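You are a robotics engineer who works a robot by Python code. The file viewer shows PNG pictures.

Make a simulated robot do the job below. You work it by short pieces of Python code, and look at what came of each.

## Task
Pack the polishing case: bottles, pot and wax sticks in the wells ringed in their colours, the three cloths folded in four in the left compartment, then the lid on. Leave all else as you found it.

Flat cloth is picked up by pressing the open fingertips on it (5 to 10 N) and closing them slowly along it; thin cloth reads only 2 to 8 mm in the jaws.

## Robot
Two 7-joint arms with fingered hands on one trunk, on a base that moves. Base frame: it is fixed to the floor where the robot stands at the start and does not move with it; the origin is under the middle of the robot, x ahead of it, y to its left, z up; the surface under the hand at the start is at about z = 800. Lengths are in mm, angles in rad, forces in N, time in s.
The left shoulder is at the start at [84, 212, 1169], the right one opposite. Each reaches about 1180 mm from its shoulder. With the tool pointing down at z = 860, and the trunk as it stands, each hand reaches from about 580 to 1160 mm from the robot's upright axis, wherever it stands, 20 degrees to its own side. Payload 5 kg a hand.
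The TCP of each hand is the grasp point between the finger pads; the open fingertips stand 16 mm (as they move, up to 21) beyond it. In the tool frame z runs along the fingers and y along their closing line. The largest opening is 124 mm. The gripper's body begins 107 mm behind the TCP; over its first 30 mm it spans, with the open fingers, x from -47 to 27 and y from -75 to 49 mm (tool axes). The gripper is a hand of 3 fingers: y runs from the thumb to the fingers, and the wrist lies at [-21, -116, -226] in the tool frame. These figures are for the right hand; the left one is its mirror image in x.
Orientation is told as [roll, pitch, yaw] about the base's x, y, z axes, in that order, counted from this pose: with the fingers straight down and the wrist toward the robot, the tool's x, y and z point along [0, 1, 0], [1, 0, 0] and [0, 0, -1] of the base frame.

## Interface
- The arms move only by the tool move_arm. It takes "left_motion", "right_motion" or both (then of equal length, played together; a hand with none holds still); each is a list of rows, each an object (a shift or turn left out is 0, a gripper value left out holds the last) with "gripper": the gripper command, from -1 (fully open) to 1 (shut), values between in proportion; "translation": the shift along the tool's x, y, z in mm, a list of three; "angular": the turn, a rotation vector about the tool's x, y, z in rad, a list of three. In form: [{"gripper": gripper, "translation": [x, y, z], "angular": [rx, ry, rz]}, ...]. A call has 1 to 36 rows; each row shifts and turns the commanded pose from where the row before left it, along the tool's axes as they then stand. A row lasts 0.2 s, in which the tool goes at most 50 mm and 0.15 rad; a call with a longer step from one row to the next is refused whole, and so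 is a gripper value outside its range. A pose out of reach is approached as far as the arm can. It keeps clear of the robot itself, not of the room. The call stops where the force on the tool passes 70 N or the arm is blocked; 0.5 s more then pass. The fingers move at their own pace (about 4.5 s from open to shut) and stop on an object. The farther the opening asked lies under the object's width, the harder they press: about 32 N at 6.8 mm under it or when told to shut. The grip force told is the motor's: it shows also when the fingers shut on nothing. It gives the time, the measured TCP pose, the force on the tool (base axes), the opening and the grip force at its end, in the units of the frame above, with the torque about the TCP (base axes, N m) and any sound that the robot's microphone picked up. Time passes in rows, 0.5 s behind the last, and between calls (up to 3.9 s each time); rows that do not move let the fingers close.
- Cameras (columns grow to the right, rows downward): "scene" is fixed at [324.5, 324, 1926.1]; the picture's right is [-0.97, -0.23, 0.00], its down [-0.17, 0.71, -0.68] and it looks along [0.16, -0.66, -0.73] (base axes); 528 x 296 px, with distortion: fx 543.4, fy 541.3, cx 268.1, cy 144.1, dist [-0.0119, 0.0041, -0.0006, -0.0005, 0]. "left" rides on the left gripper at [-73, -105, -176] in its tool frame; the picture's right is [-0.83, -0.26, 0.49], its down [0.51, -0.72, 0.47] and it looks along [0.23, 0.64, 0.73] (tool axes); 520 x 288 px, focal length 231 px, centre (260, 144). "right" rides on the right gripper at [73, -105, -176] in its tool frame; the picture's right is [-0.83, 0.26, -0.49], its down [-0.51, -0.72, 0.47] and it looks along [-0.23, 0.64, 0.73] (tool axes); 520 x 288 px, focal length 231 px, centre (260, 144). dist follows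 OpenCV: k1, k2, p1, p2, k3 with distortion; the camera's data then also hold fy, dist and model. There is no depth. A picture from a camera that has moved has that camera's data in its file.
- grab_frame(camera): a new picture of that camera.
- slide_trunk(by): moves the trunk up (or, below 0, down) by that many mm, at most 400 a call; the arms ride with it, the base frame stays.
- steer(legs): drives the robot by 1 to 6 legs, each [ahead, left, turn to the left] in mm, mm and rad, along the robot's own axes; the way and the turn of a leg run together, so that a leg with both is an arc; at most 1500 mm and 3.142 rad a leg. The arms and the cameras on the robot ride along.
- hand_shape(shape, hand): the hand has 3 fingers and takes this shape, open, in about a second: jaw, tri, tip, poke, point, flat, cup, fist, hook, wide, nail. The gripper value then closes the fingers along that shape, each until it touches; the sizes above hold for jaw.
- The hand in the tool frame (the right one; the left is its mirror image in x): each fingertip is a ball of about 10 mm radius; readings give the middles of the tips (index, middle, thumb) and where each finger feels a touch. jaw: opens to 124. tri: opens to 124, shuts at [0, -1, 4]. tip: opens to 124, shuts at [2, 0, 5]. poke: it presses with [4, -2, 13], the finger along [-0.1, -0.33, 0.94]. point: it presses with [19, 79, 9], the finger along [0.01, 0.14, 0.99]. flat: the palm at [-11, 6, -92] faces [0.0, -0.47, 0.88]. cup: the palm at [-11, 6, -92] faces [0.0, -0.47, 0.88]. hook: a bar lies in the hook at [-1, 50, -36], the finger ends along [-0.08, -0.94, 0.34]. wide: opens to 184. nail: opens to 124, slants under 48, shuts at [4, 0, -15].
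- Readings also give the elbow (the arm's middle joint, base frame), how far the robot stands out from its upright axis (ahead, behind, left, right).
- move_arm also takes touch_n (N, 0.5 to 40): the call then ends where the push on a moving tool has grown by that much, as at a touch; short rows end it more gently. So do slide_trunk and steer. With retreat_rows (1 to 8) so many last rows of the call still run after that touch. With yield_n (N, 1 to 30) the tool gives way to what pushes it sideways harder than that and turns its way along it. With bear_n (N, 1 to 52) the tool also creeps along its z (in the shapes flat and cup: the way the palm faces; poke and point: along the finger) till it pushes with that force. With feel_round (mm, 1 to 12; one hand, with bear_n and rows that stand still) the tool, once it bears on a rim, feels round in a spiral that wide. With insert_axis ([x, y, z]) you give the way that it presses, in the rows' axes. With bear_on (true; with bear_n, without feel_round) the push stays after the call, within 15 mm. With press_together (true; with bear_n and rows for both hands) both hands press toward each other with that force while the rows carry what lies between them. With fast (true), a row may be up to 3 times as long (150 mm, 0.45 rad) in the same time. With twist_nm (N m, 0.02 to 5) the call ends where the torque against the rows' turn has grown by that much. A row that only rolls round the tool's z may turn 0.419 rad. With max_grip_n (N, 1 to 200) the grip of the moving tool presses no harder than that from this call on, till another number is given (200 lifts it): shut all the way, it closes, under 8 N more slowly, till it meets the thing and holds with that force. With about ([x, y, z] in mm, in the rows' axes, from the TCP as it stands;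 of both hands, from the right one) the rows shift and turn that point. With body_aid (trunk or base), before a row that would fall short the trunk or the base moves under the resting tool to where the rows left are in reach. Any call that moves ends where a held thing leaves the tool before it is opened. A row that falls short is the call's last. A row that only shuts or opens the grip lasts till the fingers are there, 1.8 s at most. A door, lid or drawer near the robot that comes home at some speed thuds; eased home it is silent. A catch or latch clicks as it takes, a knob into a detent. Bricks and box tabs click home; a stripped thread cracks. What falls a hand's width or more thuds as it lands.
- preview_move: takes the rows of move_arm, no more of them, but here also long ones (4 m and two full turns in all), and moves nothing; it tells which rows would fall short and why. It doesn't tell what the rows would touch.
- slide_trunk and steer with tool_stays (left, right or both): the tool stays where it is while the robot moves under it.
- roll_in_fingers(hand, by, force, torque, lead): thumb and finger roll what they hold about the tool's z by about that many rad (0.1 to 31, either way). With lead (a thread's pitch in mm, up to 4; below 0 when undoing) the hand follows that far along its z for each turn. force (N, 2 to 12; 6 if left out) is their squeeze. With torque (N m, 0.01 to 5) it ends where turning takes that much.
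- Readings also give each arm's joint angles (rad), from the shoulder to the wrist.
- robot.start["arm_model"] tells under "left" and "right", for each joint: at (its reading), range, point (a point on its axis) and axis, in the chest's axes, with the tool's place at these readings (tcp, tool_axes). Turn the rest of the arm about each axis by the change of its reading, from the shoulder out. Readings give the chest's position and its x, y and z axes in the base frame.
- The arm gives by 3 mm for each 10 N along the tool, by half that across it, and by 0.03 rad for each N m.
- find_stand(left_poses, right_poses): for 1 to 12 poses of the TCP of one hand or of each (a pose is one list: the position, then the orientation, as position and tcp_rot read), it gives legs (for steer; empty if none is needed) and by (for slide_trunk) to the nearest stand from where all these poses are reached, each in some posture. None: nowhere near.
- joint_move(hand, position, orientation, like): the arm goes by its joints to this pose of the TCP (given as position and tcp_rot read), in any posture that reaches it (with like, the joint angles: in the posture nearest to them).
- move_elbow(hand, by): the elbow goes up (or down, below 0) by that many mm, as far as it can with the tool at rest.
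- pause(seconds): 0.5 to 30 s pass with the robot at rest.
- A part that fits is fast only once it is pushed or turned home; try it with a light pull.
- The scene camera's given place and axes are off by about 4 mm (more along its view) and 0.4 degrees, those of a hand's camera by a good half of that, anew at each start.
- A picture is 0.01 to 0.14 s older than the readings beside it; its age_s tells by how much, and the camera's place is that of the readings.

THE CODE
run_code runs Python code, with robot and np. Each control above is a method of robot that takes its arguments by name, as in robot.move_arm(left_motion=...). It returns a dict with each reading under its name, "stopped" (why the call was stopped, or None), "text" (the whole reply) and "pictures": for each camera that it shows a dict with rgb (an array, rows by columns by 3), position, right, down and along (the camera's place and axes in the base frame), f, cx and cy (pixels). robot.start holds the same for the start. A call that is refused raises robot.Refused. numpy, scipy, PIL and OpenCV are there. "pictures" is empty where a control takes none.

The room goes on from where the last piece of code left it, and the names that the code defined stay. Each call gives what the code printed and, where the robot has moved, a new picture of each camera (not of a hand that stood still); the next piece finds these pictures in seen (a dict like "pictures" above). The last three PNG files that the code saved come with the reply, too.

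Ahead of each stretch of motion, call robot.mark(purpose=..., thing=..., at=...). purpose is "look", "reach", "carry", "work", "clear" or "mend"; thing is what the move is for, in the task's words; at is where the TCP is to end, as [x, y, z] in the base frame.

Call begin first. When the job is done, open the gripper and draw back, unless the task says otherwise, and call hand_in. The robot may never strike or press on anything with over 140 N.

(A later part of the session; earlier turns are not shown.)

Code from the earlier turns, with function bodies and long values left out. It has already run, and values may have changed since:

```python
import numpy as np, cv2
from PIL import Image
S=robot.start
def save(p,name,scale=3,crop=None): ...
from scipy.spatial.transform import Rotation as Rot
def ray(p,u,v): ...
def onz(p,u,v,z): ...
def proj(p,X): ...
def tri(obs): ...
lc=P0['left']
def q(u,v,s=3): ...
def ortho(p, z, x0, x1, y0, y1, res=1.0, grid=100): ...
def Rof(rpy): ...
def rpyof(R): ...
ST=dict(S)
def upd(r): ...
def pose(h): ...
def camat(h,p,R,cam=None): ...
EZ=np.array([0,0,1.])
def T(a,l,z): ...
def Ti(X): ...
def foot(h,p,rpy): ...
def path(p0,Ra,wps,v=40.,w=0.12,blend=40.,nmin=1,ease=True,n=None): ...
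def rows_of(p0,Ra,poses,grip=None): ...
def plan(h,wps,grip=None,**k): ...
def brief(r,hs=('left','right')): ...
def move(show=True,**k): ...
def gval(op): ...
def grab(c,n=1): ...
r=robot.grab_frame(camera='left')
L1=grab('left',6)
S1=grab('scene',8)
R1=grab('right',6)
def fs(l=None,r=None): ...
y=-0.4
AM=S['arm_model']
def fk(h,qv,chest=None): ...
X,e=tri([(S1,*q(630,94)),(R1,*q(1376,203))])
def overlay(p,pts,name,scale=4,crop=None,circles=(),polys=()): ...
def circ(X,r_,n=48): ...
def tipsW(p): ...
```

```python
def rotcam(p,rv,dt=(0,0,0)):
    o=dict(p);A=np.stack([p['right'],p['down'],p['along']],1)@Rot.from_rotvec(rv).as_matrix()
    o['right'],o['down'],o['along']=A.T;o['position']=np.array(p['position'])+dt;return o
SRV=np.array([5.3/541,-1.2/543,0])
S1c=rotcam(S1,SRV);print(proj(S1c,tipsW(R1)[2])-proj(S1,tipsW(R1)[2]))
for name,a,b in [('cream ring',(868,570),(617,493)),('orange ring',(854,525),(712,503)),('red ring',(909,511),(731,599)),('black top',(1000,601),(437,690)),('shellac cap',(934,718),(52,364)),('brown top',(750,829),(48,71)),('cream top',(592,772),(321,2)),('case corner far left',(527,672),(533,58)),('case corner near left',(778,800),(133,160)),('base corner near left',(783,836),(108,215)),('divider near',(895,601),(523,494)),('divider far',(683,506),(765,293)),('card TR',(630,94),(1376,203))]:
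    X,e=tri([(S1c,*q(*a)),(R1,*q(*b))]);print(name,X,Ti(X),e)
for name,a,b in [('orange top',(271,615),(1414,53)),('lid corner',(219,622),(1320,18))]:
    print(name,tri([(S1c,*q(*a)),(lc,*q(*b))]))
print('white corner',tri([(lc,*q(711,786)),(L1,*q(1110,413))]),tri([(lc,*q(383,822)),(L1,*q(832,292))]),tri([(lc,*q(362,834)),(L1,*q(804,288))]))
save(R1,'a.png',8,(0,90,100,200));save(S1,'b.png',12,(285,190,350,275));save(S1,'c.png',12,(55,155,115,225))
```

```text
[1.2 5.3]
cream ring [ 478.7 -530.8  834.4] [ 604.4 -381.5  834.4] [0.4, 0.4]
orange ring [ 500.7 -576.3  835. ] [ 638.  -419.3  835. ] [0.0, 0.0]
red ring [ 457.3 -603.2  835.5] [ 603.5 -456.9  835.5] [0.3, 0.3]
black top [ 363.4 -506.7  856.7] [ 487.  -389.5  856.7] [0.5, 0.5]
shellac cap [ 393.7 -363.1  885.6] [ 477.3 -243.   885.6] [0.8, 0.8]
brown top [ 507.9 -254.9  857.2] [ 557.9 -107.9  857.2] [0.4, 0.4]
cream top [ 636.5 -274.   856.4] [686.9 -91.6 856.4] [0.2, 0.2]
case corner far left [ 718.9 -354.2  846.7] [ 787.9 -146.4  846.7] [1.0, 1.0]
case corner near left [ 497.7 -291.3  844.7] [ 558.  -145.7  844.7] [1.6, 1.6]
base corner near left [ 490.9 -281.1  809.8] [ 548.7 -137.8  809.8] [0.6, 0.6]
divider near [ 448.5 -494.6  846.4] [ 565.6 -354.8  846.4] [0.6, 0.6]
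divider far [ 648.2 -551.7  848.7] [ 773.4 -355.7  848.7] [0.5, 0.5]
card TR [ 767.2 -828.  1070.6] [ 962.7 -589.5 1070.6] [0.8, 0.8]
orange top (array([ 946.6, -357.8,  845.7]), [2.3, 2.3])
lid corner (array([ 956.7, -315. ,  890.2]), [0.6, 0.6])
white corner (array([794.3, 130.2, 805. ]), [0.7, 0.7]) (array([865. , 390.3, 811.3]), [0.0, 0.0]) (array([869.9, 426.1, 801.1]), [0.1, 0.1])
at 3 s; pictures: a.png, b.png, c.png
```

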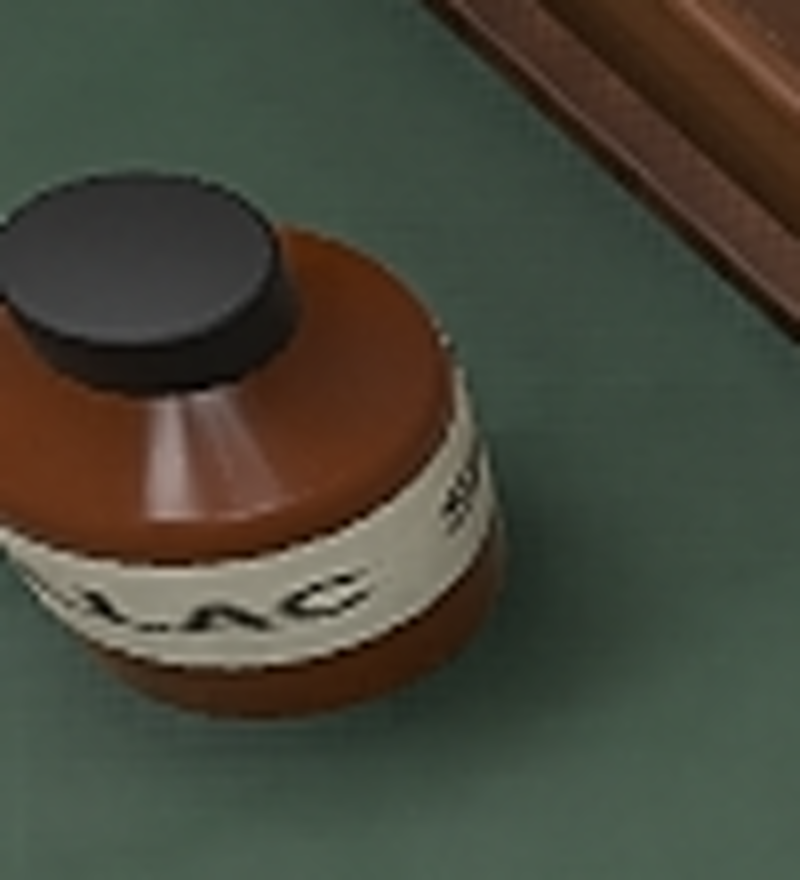

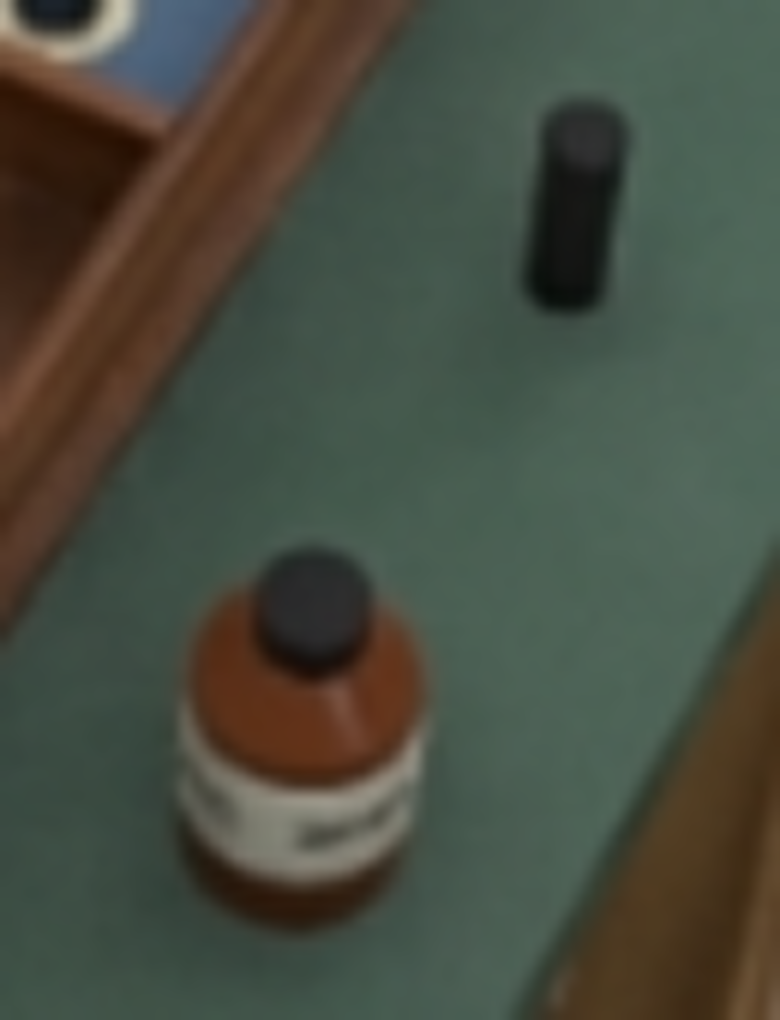

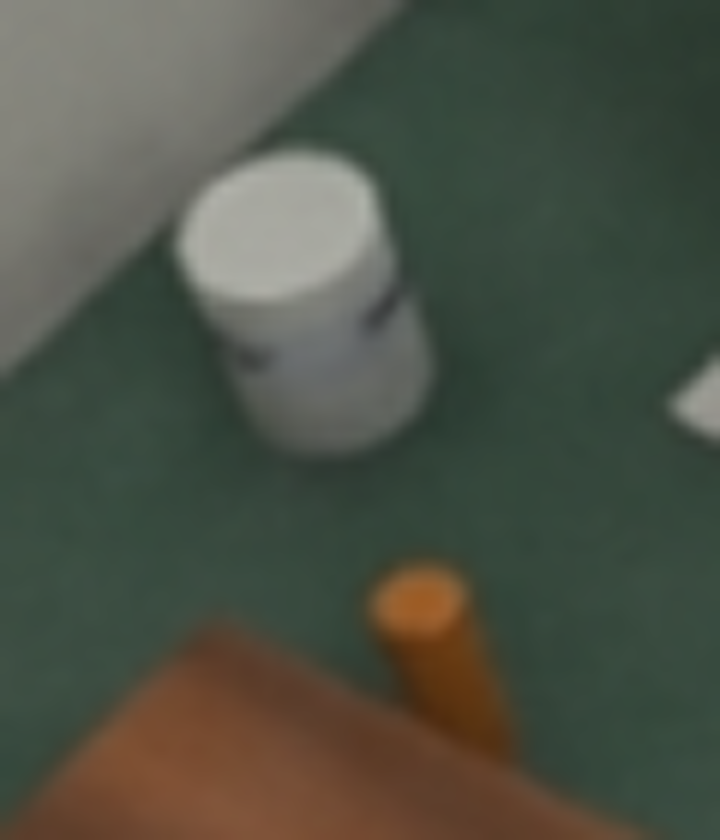

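```python
from scipy.optimize import least_squares
from scipy.ndimage import map_coordinates
def edges(p,Pw,rng=2.5,minc=10,sig=0.0):
    """for 3D curve points Pw (ordered), find subpixel edges along the normals"""
    uv=proj(p,Pw);t=np.gradient(uv,axis=0);t/=np.linalg.norm(t,axis=1)[:,None]+1e-9;nrm=np.stack([t[:,1],-t[:,0]],1)
    s=np.arange(-rng-0.5,rng+0.51,0.125);im=p['rgb'].astype(float)
    xy=uv[:,None,:]+s[None,:,None]*nrm[:,None,:]
    v=np.stack([map_coordinates(im[...,c],[xy[...,1],xy[...,0]],order=3,mode='nearest') for c in range(3)],-1)
    g=np.linalg.norm(v[:,8:]-v[:,:-8],axis=-1);ss=s[4:-4]
    i=g.argmax(1);ok=(i>0)&(i<g.shape[1]-1)&(g.max(1)>minc)&(uv[:,0]>2)&(uv[:,1]>2)&(uv[:,0]<im.shape[1]-3)&(uv[:,1]<im.shape[0]-3)
    return uv+ss[i][:,None]*nrm,nrm,ok
def arc(X,r_,a0=0,a1=360,n=48):
    t=np.radians(np.linspace(a0,a1,n,endpoint=(a1-a0<360)))[:,None];return np.array(X)+r_*(np.cos(t)*[1,0,0]+np.sin(t)*[0,1,0])
def fitcurves(model,x0,iters=4,rng=2.0,prior=None,verbose=True,minc=10):
    """model(x)-> list of (picture, 3D curve)"""
    x=np.array(x0,float)
    for it in range(iters):
        E=[edges(p,C,rng if it<iters-2 else min(rng,1.2),minc) for p,C in model(x)]
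        def res(y):
            o=[(((proj(p,C)-e)*n_).sum(1))[ok] for (p,C),(e,n_,ok) in zip(model(y),E)]
            if prior is not None: o.append((y-np.array(x0))/np.array(prior)*0.5)
            return np.concatenate(o)
        s=least_squares(res,x,loss='cauchy',f_scale=0.3);x=s.x
    if verbose: print('   n',sum(e[2].sum() for e in E),'/',sum(len(e[2]) for e in E),'med|res| %.2f'%np.median(np.abs(s.fun)))
    return x
np.set_printoptions(precision=2)
W0=dict(cream=((478.7,-530.8),10,17),orange=((500.7,-576.3),10,17),red=((457.3,-603.2),10,17))
for n,(c,ri,ro) in W0.items():
    x=fitcurves(lambda x:[(R1,arc((x[0],x[1],835),x[2])),(R1,arc((x[0],x[1],835),x[3]))],[*c,ri,ro]);print(n,x,Ti([x[0],x[1],835]))
WS={}
for n,(uv,ri,ro) in dict(cream=((868,570),10,17),orange=((854,525),10,17),red=((909,511),10,17),brown=((895,468),10,17),black=((948,455),10,17),shellac=((743,499),25,31),oil=((780,453),17,24),pumice=((812,412),22,29)).items():
    c=onz(S1c,*q(*uv),835)
    x=fitcurves(lambda x:[(S1c,arc((x[0],x[1],835),x[2])),(S1c,arc((x[0],x[1],835),x[3]))],[c[0],c[1],ri,ro],rng=1.2,minc=4);print(n,x,Ti([x[0],x[1],835]));WS[n]=x
B=np.array([393.7,-363.1,0])
def bottle(B,r=24,rc=12.5,z0=802,zs=857,zt=886,zc=875): return [circ(B+z0*EZ,r),circ(B+zs*EZ,r),circ(B+zt*EZ,rc),circ(B+zc*EZ,rc)]
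overlay(R1,[],'a.png',8,(0,90,100,200),polys=bottle(B));overlay(S1c,[],'b.png',12,(285,190,350,275),polys=bottle(B)+[circ((363.4,-506.7,857),9),circ((363.4,-506.7,802),9)]);
```

```text
n 96 / 96 med|res| 0.07
cream [ 478.93 -531.37   10.23   16.57] [ 604.85 -381.95  835.  ]
   n 96 / 96 med|res| 0.07
orange [ 501.28 -576.95    9.86   16.61] [ 638.7  -419.78  835.  ]
   n 96 / 96 med|res| 0.08
red [ 458.23 -604.21    9.51   16.24] [ 604.63 -457.67  835.  ]
   n 96 / 96 med|res| 0.07
cream [ 477.84 -530.56    9.58   16.65] [ 603.58 -381.46  835.  ]
   n 96 / 96 med|res| 0.07
orange [ 500.   -576.34    9.08   16.98] [ 637.31 -419.54  835.  ]
   n 96 / 96 med|res| 0.06
red [ 456.7  -603.58    8.79   16.05] [ 602.99 -457.48  835.  ]
   n 96 / 96 med|res| 0.08
brown [ 479.05 -649.57    8.8    16.25] [ 636.95 -495.71  835.  ]
   n 96 / 96 med|res| 0.06
black [ 435.84 -676.62    7.92   16.3 ] [ 602.67 -533.44  835.  ]
   n 89 / 96 med|res| 0.08
shellac [ 602.94 -582.38   22.73   30.31] [ 738.04 -397.5   835.  ]
   n 92 / 96 med|res| 0.06
oil [ 585.08 -643.84   16.44   23.95] [ 737.47 -461.49  835.  ]
   n 96 / 96 med|res| 0.06
pumice [ 568.44 -701.64   20.52   27.83] [ 737.09 -521.64  835.  ]
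at 3 s; pictures: a.png, b.png
```

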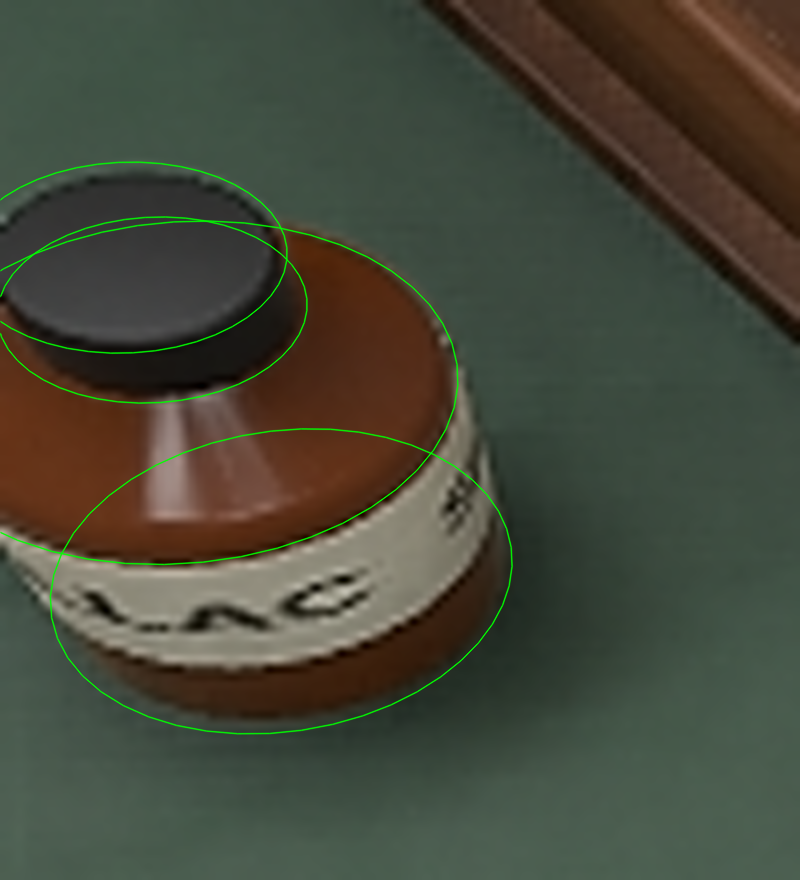

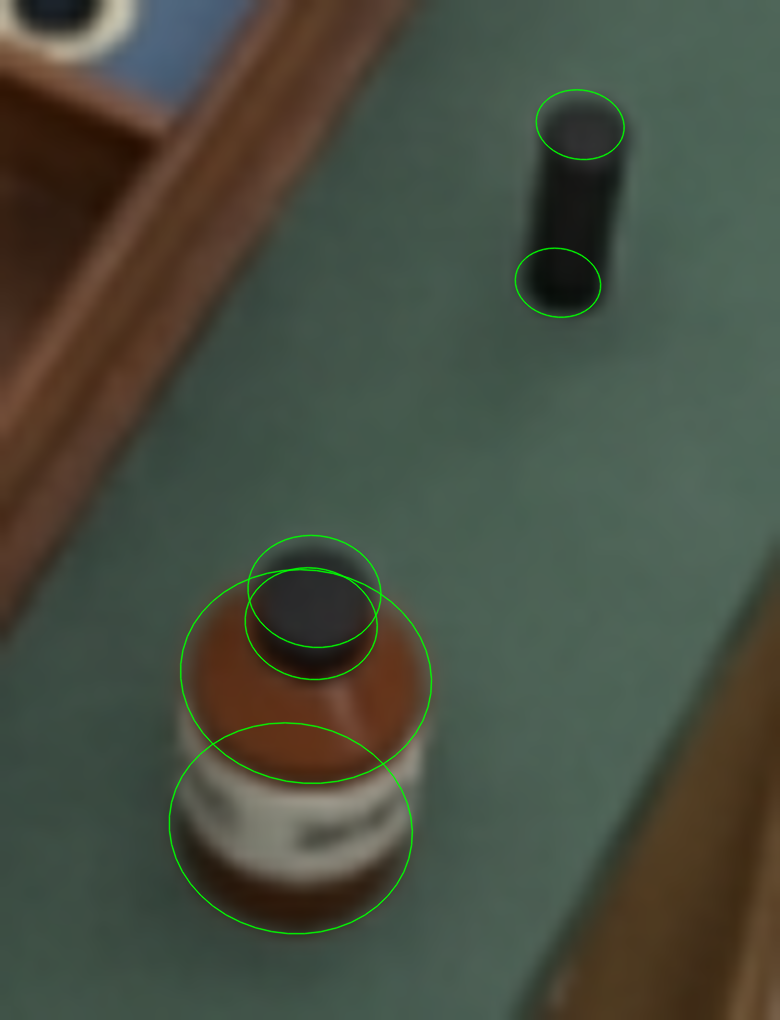

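```python
robot.mark(purpose='reach',thing='shellac bottle',at=[394,-363,850])
r=upd(robot.slide_trunk(by=200,tool_stays='right'));print(r['text'])
for y in(-0.27,-0.5):
    p,R=pose('right')
    rows=rows_of(p,R,[(np.array([394,-363,945.]),Rof((0,0,y))),(np.array([394,-363,850.]),Rof((0,0,y))),(np.array([394,-363,930.]),Rof((0,0,y))),(np.array([603,-582,930.]),Rof((0,0,y))),(np.array([603,-582,860.]),Rof((0,0,y)))])
    print(robot.preview_move(right_motion=rows)['text'])
```

```text
clock: 7.1
left_position: [620.5, 199.9, 1388.5]
left_tcp_rot: [-0.004, 0.3, 0.751]
left_ft_force: [0.1, 0.4, -0.3]
left_moment: [-0.08, 0.01, -0.01]
left_opening: 123.7
left_finger_force: 0.0
left_shape: jaw
left_fingertips: [[-9.1, 71.2, 4.2], [16.2, 71.6, 5.3], [0.4, -72.2, 1.8]]
left_joint angles: [1.934, 0.799, -1.309, 1.81, 1.478, -2.005, 1.689]
left_elbow: [352.0, 531.0, 1469.0]
right_position: [410.9, -577.4, 955.2]
right_tcp_rot: [0.003, 0.0, 0.002]
right_ft_force: [-0.1, 0.1, 0.1]
right_moment: [-0.01, -0.02, -0.01]
right_opening: 123.7
right_finger_force: 0.1
right_shape: jaw
right_fingertips: [[8.9, 71.6, 3.9], [-15.9, 72.2, 5.5], [-0.8, -72.4, 2.1]]
right_joint angles: [1.0, 1.826, -1.487, 2.096, 0.887, -0.4, 0.749]
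right_elbow: [-58.1, -683.9, 1434.0]
trunk travel left (down, up): [-562.0, 1.0]
robot x, y, heading: [4.8, -2.0, 0.004]
stands out: [690.0, 260.0, 620.0, 770.0]
chest position: [-14.3, -0.2, 1379.4]
chest axes: [[0.9916, 0.0001, -0.129], [-0.0001, 1.0, 0.0], [0.129, 0.0, 0.9916]]
every row is in reach
right fingertips at the last pose, as now bent (base frame): [[674.0, -592.0, 858.0], [669.0, -616.0, 857.0], [534.0, -563.0, 859.0]]
every row is in reach
right fingertips at the last pose, as now bent (base frame): [[670.0, -608.0, 858.0], [659.0, -630.0, 857.0], [540.0, -547.0, 859.0]]
at 7 s; pictures: scene, left
```

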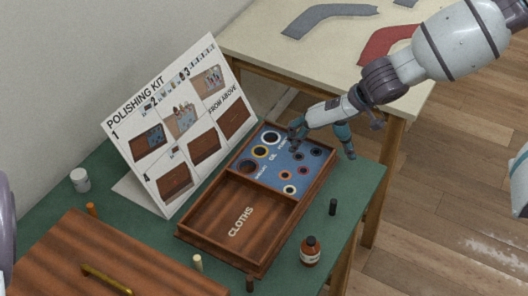

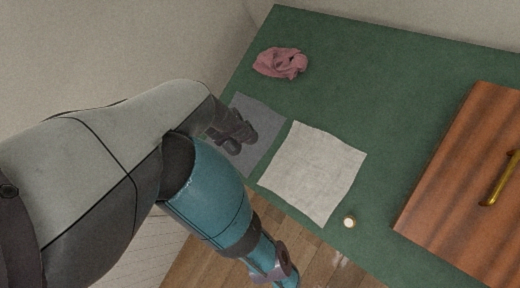

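```python
L2=grab('left',8);R2=grab('right',4);S2=grab('scene',8)
save(L2,'a.png',5,(200,0,520,288));Image.fromarray(ortho(L2,801,400,1450,-300,900,1.0)).save('b.png');save(S2,'c.png')
```

```text
at 7 s; pictures: a.png, b.png, c.png
```

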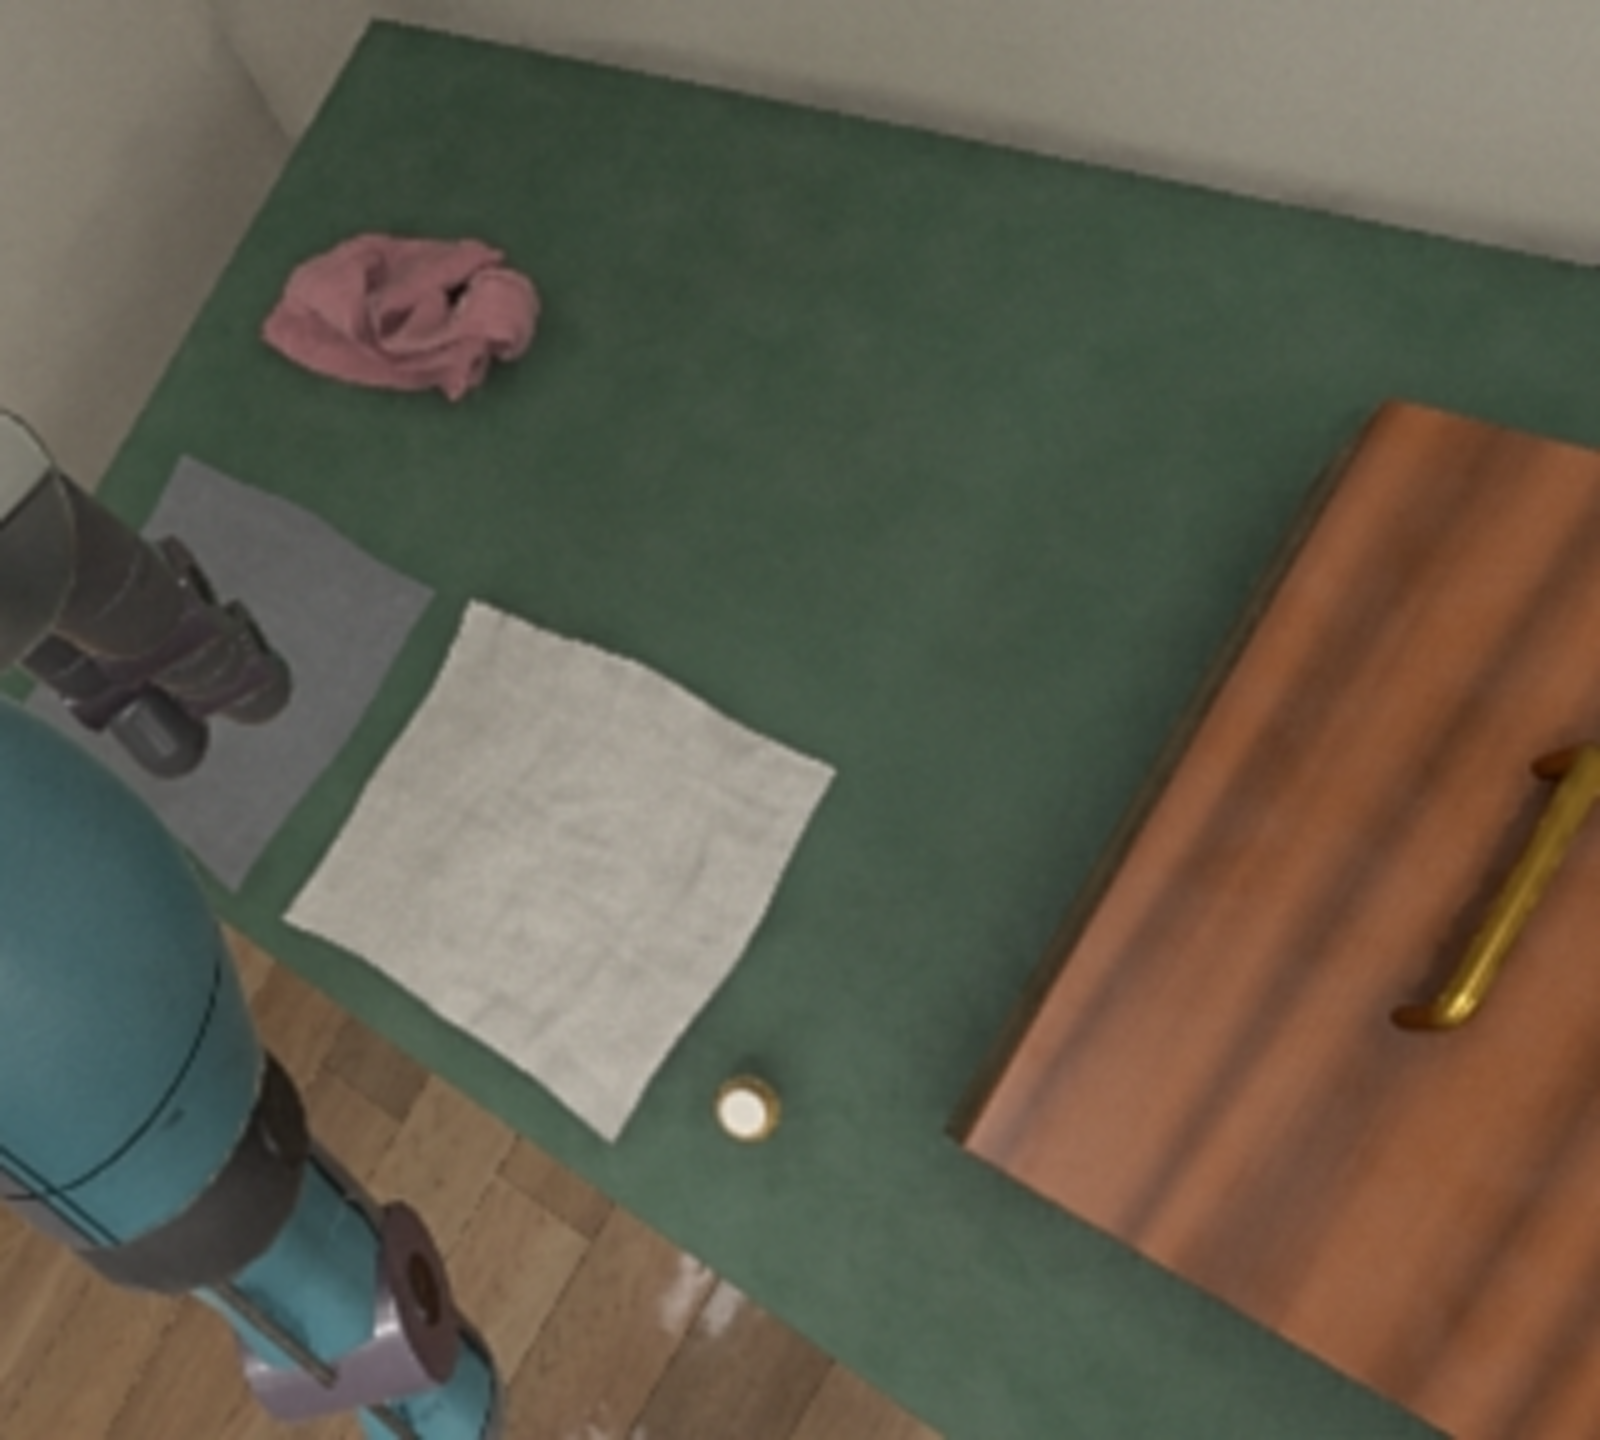

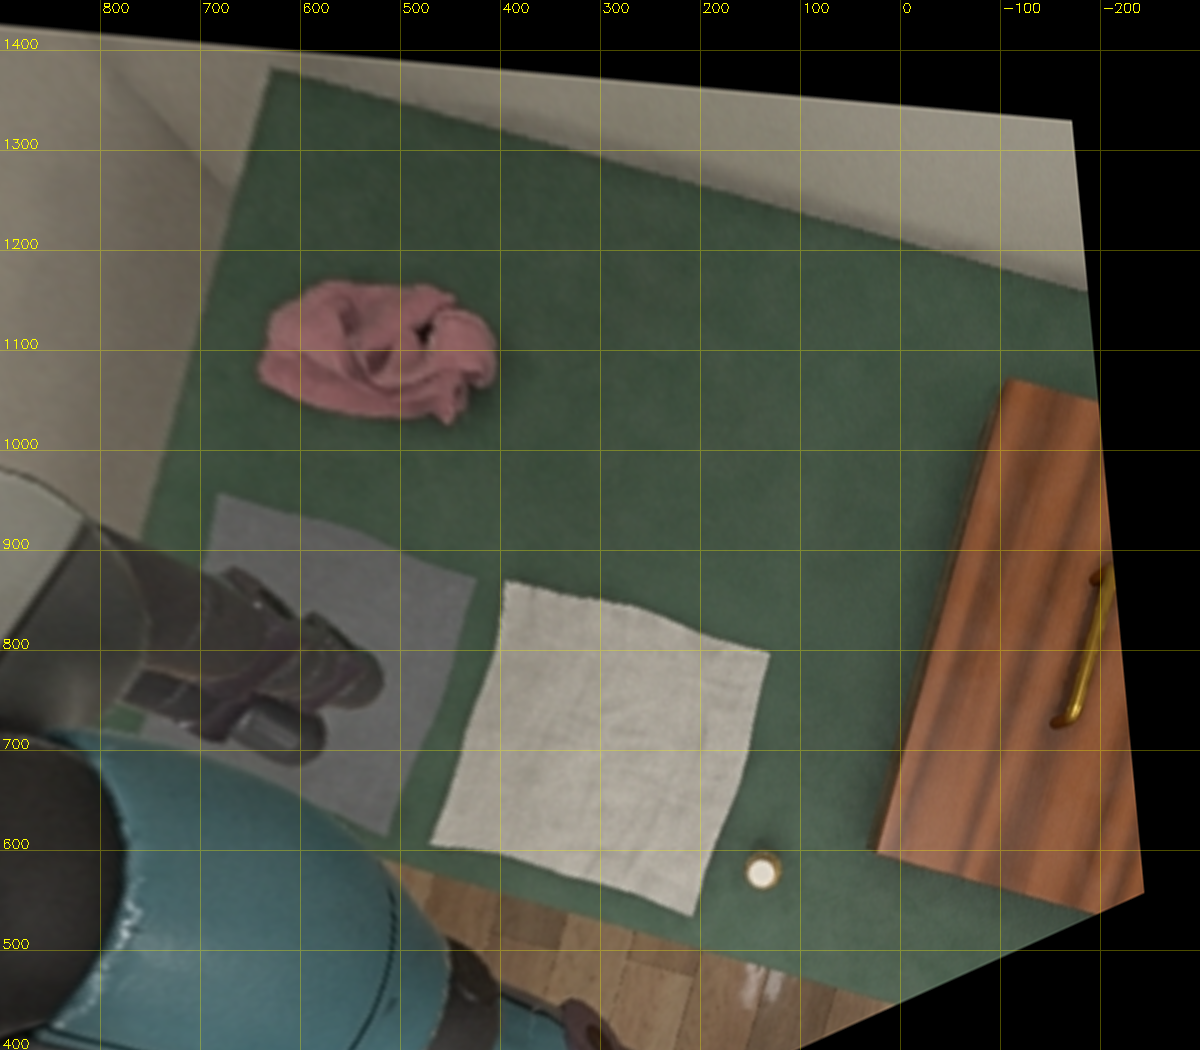

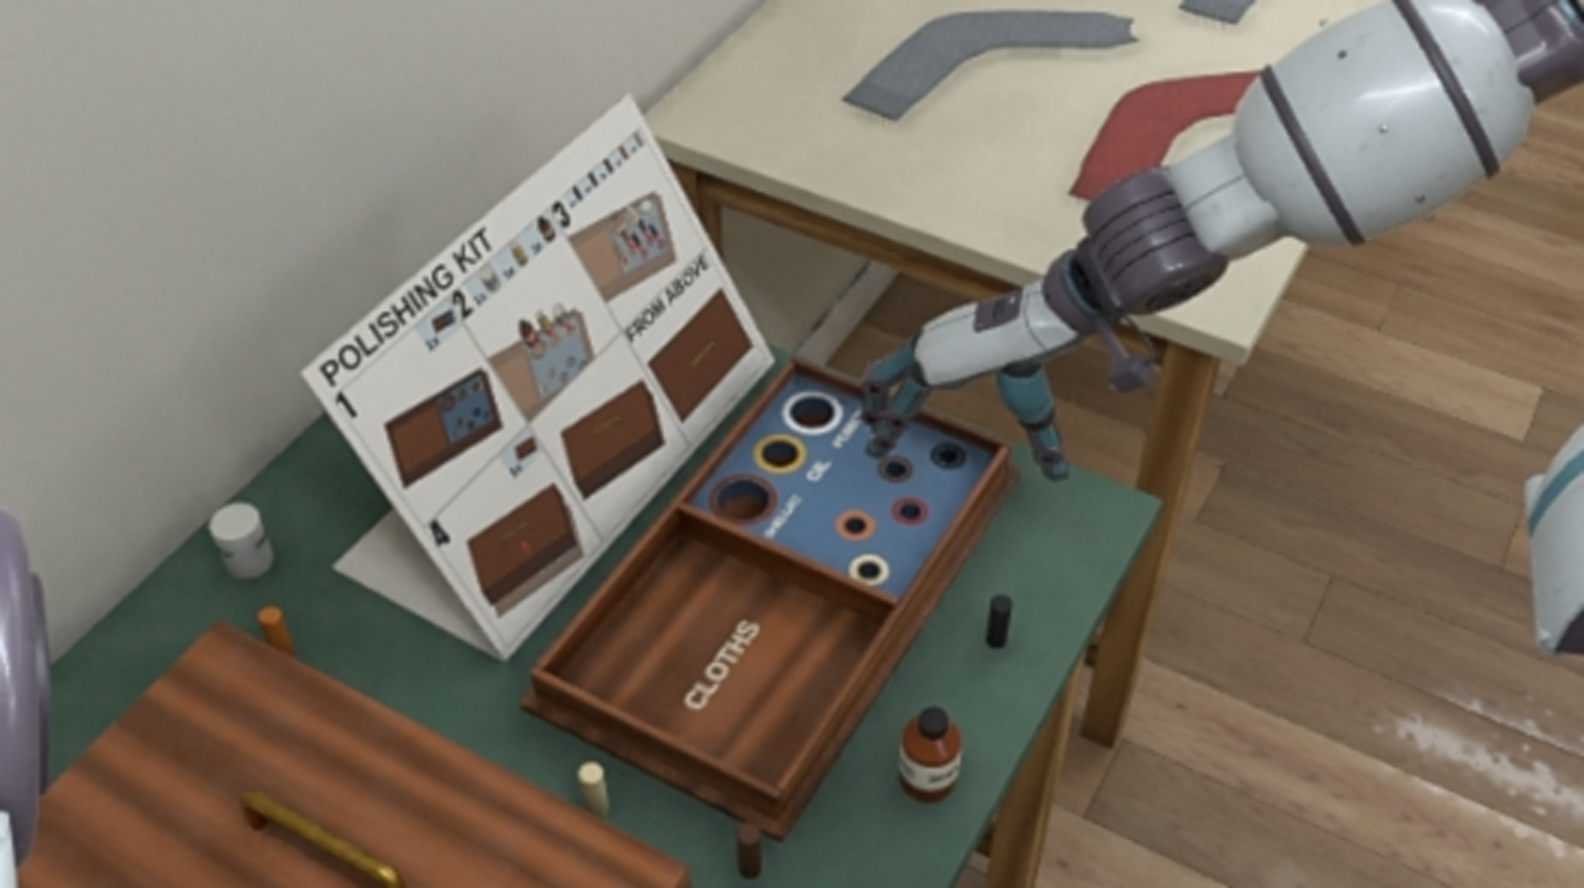

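```python
def tcp_for(X,R,off): return np.array(X,float)-R@np.array(off,float)
Ry=Rof((0,0,-0.35))
tgt=tcp_for((393.7,-363.1,925),Ry,(-3.7,0.7,0))
robot.mark(purpose='reach',thing='shellac bottle',at=[395,-360,852])
p,R=pose('right')
r=move(right_motion=plan('right',[((400,-385,950),Ry),(tgt,Ry)],grip=gval(76),blend=30))
R3=grab('right',4);S3=grab('scene',4);print(ST['right_fingertips'])
overlay(R3,[R3['tcp'][0]],'a.png',3,None,[(t,10) for t in tipsW(R3)],polys=bottle(B,23,11.3,zs=855,zt=885,zc=874));
```

```text
t 9.2 stopped: None
  right [393.5, -359.1, 925.2] T [ 475.99 -239.22  925.2 ] [0.0, -0.005, -0.347] F [-0.1, 0.1, 0.0] M [-0.01, -0.02, -0.01] open 76.0 grip 0.1 elbow [66.0, -685.0, 1329.0]
[[8.4, 48.3, 5.4], [-15.4, 47.5, 5.5], [-0.3, -47.5, 4.3]]
at 9 s; pictures: scene, right, a.png
```

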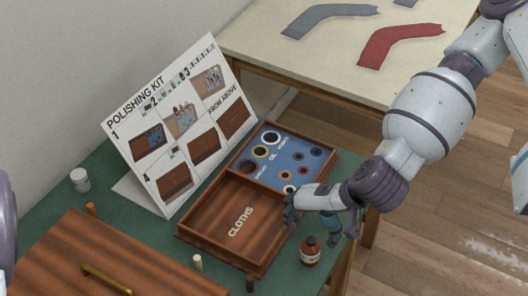

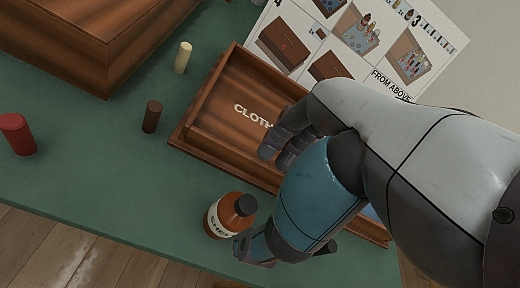

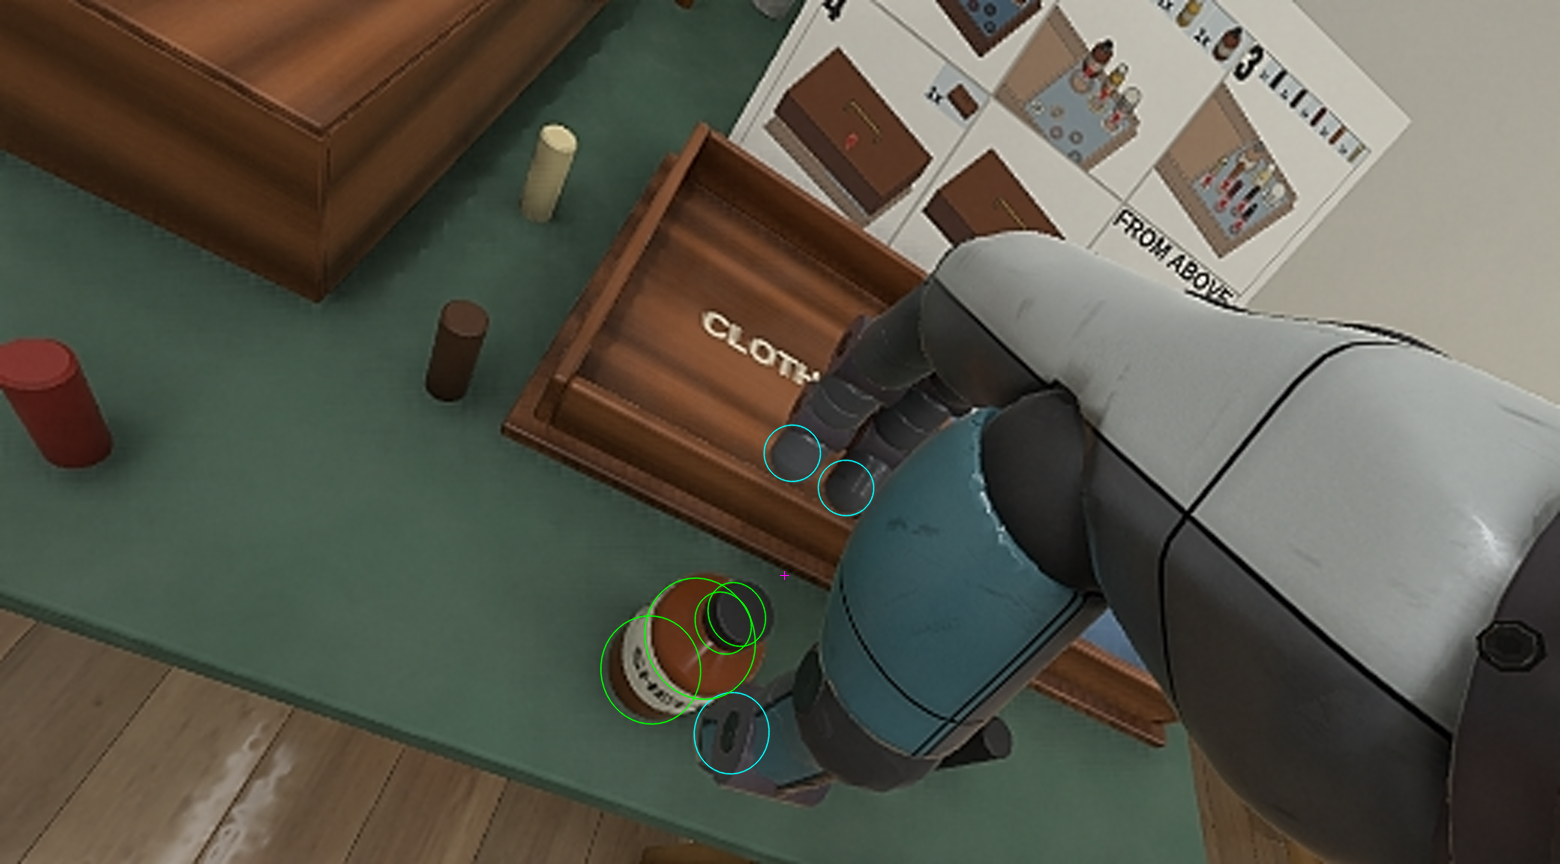

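```python
def azi(p,X): d=np.array(X)[:2]-p['position'][:2];return np.degrees(np.arctan2(d[1],d[0]))
def sides(p,X,r_,z0,z1,n=10,which=(1,-1),axis=None):
    X=np.array([X[0],X[1],0.]);d=X[:2]-p['position'][:2];D=np.linalg.norm(d);a=np.arctan2(d[1],d[0]);o=[]
    for s in which:
        b=a+s*(np.pi/2+np.arcsin(min(r_/D,1)));e=X+r_*np.array([np.cos(b),np.sin(b),0])
        o.append((p,e+np.linspace(z0,z1,n)[:,None]*EZ))
    return o
def cyl(p,x,y,r_,z0,z1,top=True,bot=True,side=True,zs=None):
    o=[];a=azi(p,(x,y))
    if top: o.append((p,arc((x,y,z1),r_,n=28)))
    if bot: o.append((p,arc((x,y,z0),r_,a+110,a+250,14)))
    if side: o+=sides(p,(x,y),r_,*(zs or (z0+4,z1-4)))
    return o
def show(model,x,name,scale=8,pad=14):
    ims=[];cur=model(x);ps=[]
    for p,C in cur:
        if not any(p is k for k in ps): ps.append(p)
    for p in ps:
        Cs=[C for k,C in cur if k is p];uv=proj(p,np.vstack(Cs));H,W=p['rgb'].shape[:2]
        cr=(max(int(uv[:,0].min())-pad,0),max(int(uv[:,1].min())-pad,0),min(int(uv[:,0].max())+pad,W),min(int(uv[:,1].max())+pad,H))
        ims.append(overlay(p,[],None,scale,cr,polys=Cs))
    h=max(i.shape[0] for i in ims);im=np.hstack([np.pad(i,((0,h-i.shape[0]),(0,6),(0,0))) for i in ims])
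    if name: Image.fromarray(im).save(name)
    return im
for n,a,b in [('base corner',(108,215),(503,428)),('brown top',(48,71),(463,319)),('black top',(437,690),(993,739)),('cap',(52,364),(743,613)),('farleft',(533,58),(704,124)),('cardTR',(1376,203),(1411,122))]:
    print(n,tri([(R1,*q(*a)),(R3,*q(*b))]))
for n,c in dict(brown=(507.9,-254.9)).items():
    m=lambda x:cyl(R3,*x)+cyl(R1,*x)
    x=fitcurves(m,[*c,8.5,802,857],rng=3);print(n,x);show(m,x,'b.png')
def mb(x):
    o=[]
    for p in(R3,):
        a=azi(p,x[:2])
        o+=[(p,arc((x[0],x[1],x[5]),x[4],n=28)),(p,arc((x[0],x[1],x[3]),x[2],a+110,a+250,20))]+sides(p,x[:2],x[2],808,850,which=(1,))+[(p,arc((x[0],x[1],x[6]),x[2],a+110,a+250,20)),(p,arc((x[0],x[1],x[7]),x[2],a+110,a+250,20))]
    return o
x=fitcurves(mb,[394,-366,23,802,11.3,885,818,848],rng=2.5,prior=[9,9,2,3,2,3,9,9]);print(x);show(mb,x,'a.png',10);
```

```text
base corner (array([ 490.32, -282.62,  811.82]), [0.1, 0.1])
brown top (array([ 507.3 , -255.45,  858.08]), [0.4, 0.4])
black top (array([ 363.19, -506.79,  855.15]), [1.0, 1.0])
cap (array([ 393.55, -364.29,  887.51]), [0.3, 0.3])
farleft (array([ 708.45, -357.41,  854.59]), [1.4, 1.4])
cardTR (array([ 758.22, -821.37, 1069.94]), [1.4, 1.4])
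   n 121 / 124 med|res| 0.30
brown [ 507.38 -255.9     8.71  806.7   858.44]
   n 95 / 98 med|res| 0.15
[ 395.05 -366.39   23.03  801.77   11.46  884.8   820.2   851.89]
at 9 s; pictures: b.png, a.png
```

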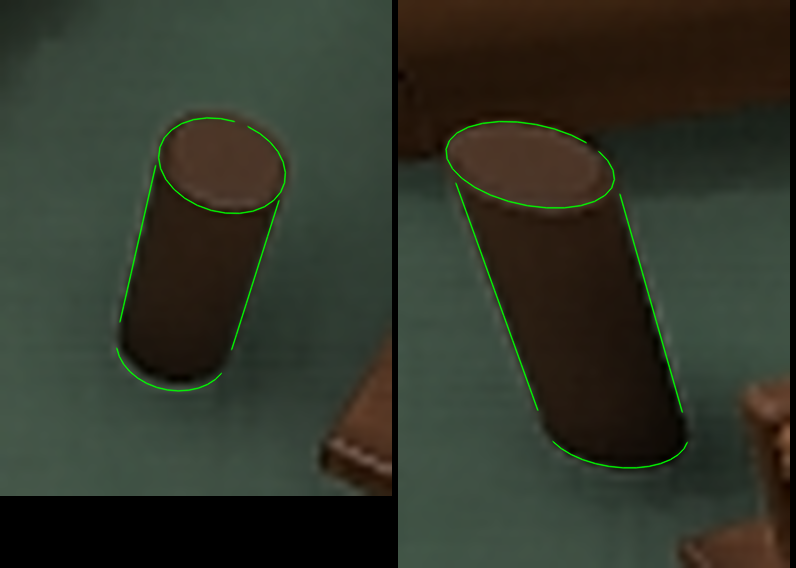

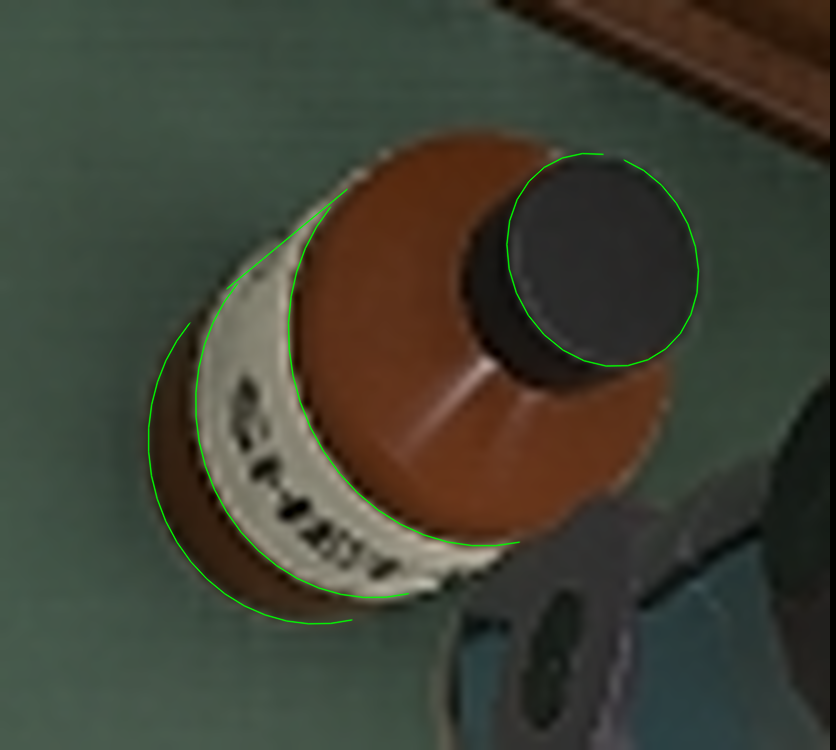

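```python
ZT=804.
tgt=tcp_for((393.6,-364.3,855),Ry,(-3.6,0.7,0))
rows=plan('right',[(tgt,Ry)],grip=gval(66),v=25)
rows+=[dict(gripper=1.0),dict(gripper=1.0)]
r=move(right_motion=rows,max_grip_n=16)
print(r['text'])
R4=grab('right',4)
B=np.array([393.6,-364.3,0])
overlay(R4,[R4['tcp'][0]],'a.png',8,(190,130,330,260),[(t,10) for t in tipsW(R4)],polys=bottle(B,23,11.3,z0=804,zs=854,zt=887.5,zc=876));
```

```text
t 12.7 stopped: None
  right [394.5, -361.4, 855.6] T [ 477.58 -241.16  855.6 ] [0.0, -0.002, -0.347] F [-0.7, 0.1, 0.9] M [-0.04, -0.06, -0.02] open 34.9 grip 13.1 elbow [90.0, -677.1, 1301.0]
clock: 12.7
left_position: [619.9, 199.9, 1390.0]
left_tcp_rot: [-0.004, 0.298, 0.751]
left_ft_force: [0.5, 0.1, -0.2]
left_mean force: [0.55, 0.12, -0.21]
left_moment: [-0.02, 0.09, 0.01]
left_opening: 123.7
left_finger_force: 0.1
left_shape: jaw
left_fingertips: [[-9.1, 71.2, 4.2], [16.2, 71.6, 5.3], [0.4, -72.2, 1.8]]
left_joint angles: [1.927, 0.799, -1.312, 1.808, 1.477, -2.002, 1.688]
left_elbow: [349.8, 529.9, 1471.0]
right_position: [394.5, -361.4, 855.6]
right_tcp_rot: [0.0, -0.002, -0.347]
right_ft_force: [-0.7, 0.1, 0.9]
right_mean force: [-0.17, -0.07, 0.47]
right_moment: [-0.04, -0.06, -0.02]
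right_opening: 34.9
right_finger_force: 13.1
right_shape: jaw
right_fingertips: [[8.5, 25.1, 4.2], [-15.6, 25.0, 4.3], [-0.6, -33.7, 4.2]]
right_touch: [[6.3, 17.2, 5.8], [-12.2, 18.2, 4.0], [-0.8, -24.8, 4.3]]
right_joint angles: [1.014, 1.401, -1.73, 2.342, 0.134, -1.148, 1.799]
right_elbow: [90.0, -677.1, 1301.0]
right joints allow a turn about the tool's z of: [1.571, -0.873]
trunk travel left (down, up): [-562.0, 1.0]
robot x, y, heading: [4.7, -2.0, 0.004]
stands out: [690.0, 260.0, 620.0, 760.0]
chest position: [-16.2, 0.2, 1380.7]
chest axes: [[0.9927, 0.0, -0.1203], [0.0, 1.0, 0.0], [0.1203, 0.0, 0.9927]]
at 13 s; pictures: scene, right, a.png
```

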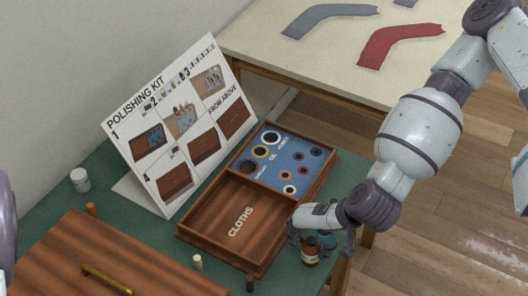

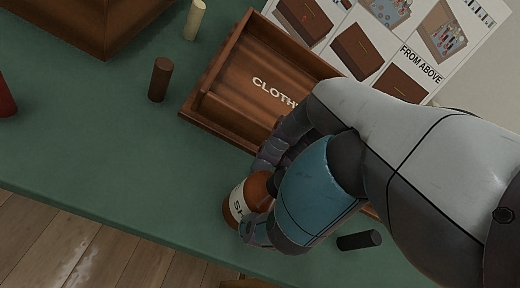

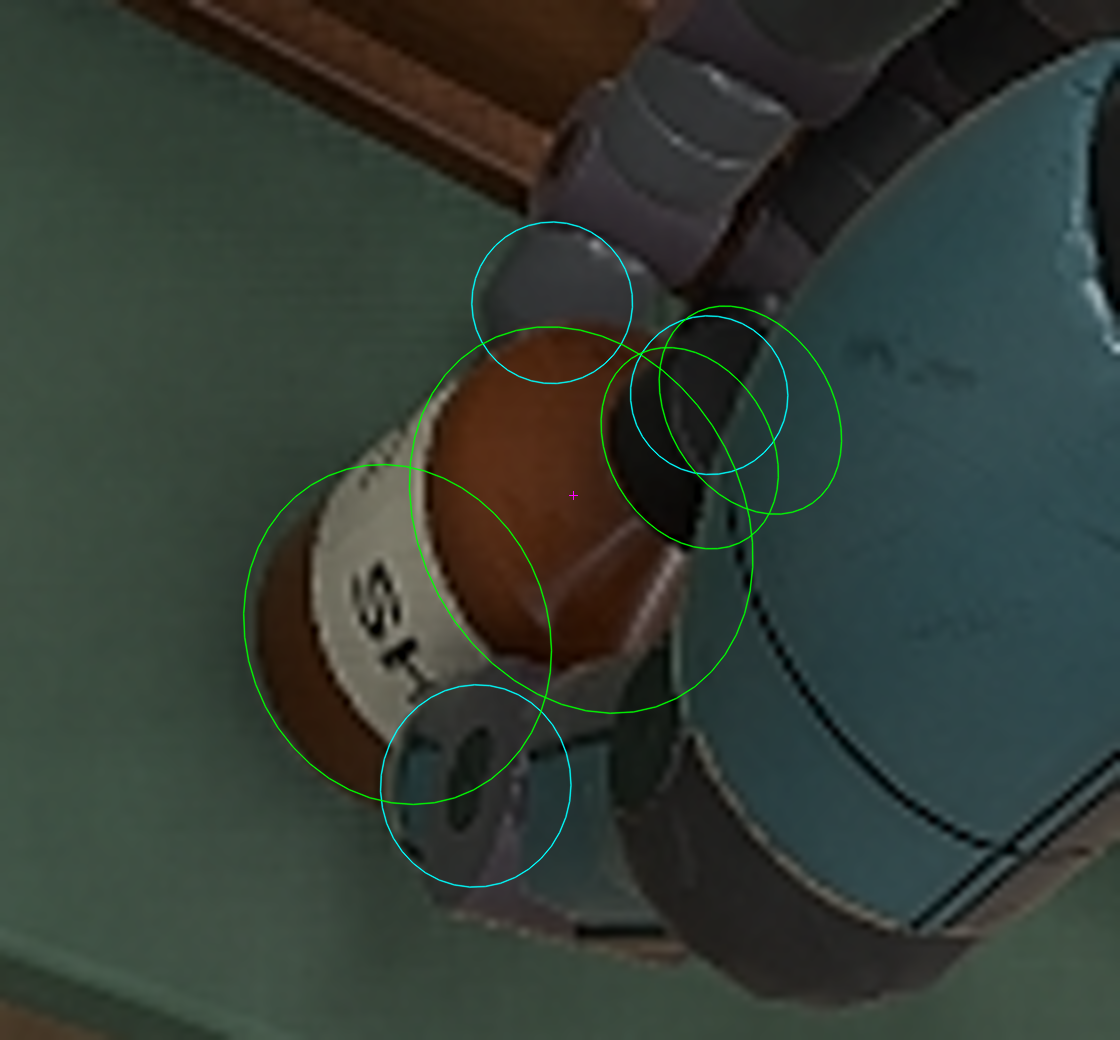

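```python
def circ3(t):
    t=np.array(t)[:,:2];A=np.c_[2*t,np.ones(3)];s=np.linalg.solve(A,(t**2).sum(1));return s[:2],np.sqrt(s[2]+s[0]**2+s[1]**2)
print(circ3(ST['right_touch']))
ZI=837.
off=(-4,-1.5,0)
robot.mark(purpose='carry',thing='shellac bottle',at=[603,-578,864])
p,R=pose('right')
t1=tcp_for((602.7,-582,925),Ry,off);t2=tcp_for((602.7,-582,904),Ry,off)
r=move(right_motion=plan('right',[(p+[0,0,75],Ry),(t1+[0,0,8],Ry),(t2,Ry)],v=35,blend=[35,22]))
print(ST['right_touch'],circ3(ST['right_touch']))
R5=grab('right',6);S5=grab('scene',6)
overlay(R5,[],'a.png',3,polys=[circ((602.7,-582,ZI),30.3)]);save(S5,'b.png',8,(200,110,330,210))
```

```text
(array([-4.05, -2.65]), np.float64(22.386698322823285))
t 16.1 stopped: None
  right [605.3, -579.6, 902.9] T [ 739.56 -394.18  902.9 ] [0.001, 0.0, -0.354] F [0.5, 0.1, -1.7] M [-0.02, 0.03, -0.01] open 33.6 grip 16.0 elbow [109.1, -677.0, 1324.0]
[[6.2, 17.5, 5.3], [-12.2, 18.3, 4.0], [-2.1, -23.8, 3.4]] (array([-3.86, -1.96]), np.float64(21.90952785251415))
at 16 s; pictures: scene, right, a.png, b.png
```

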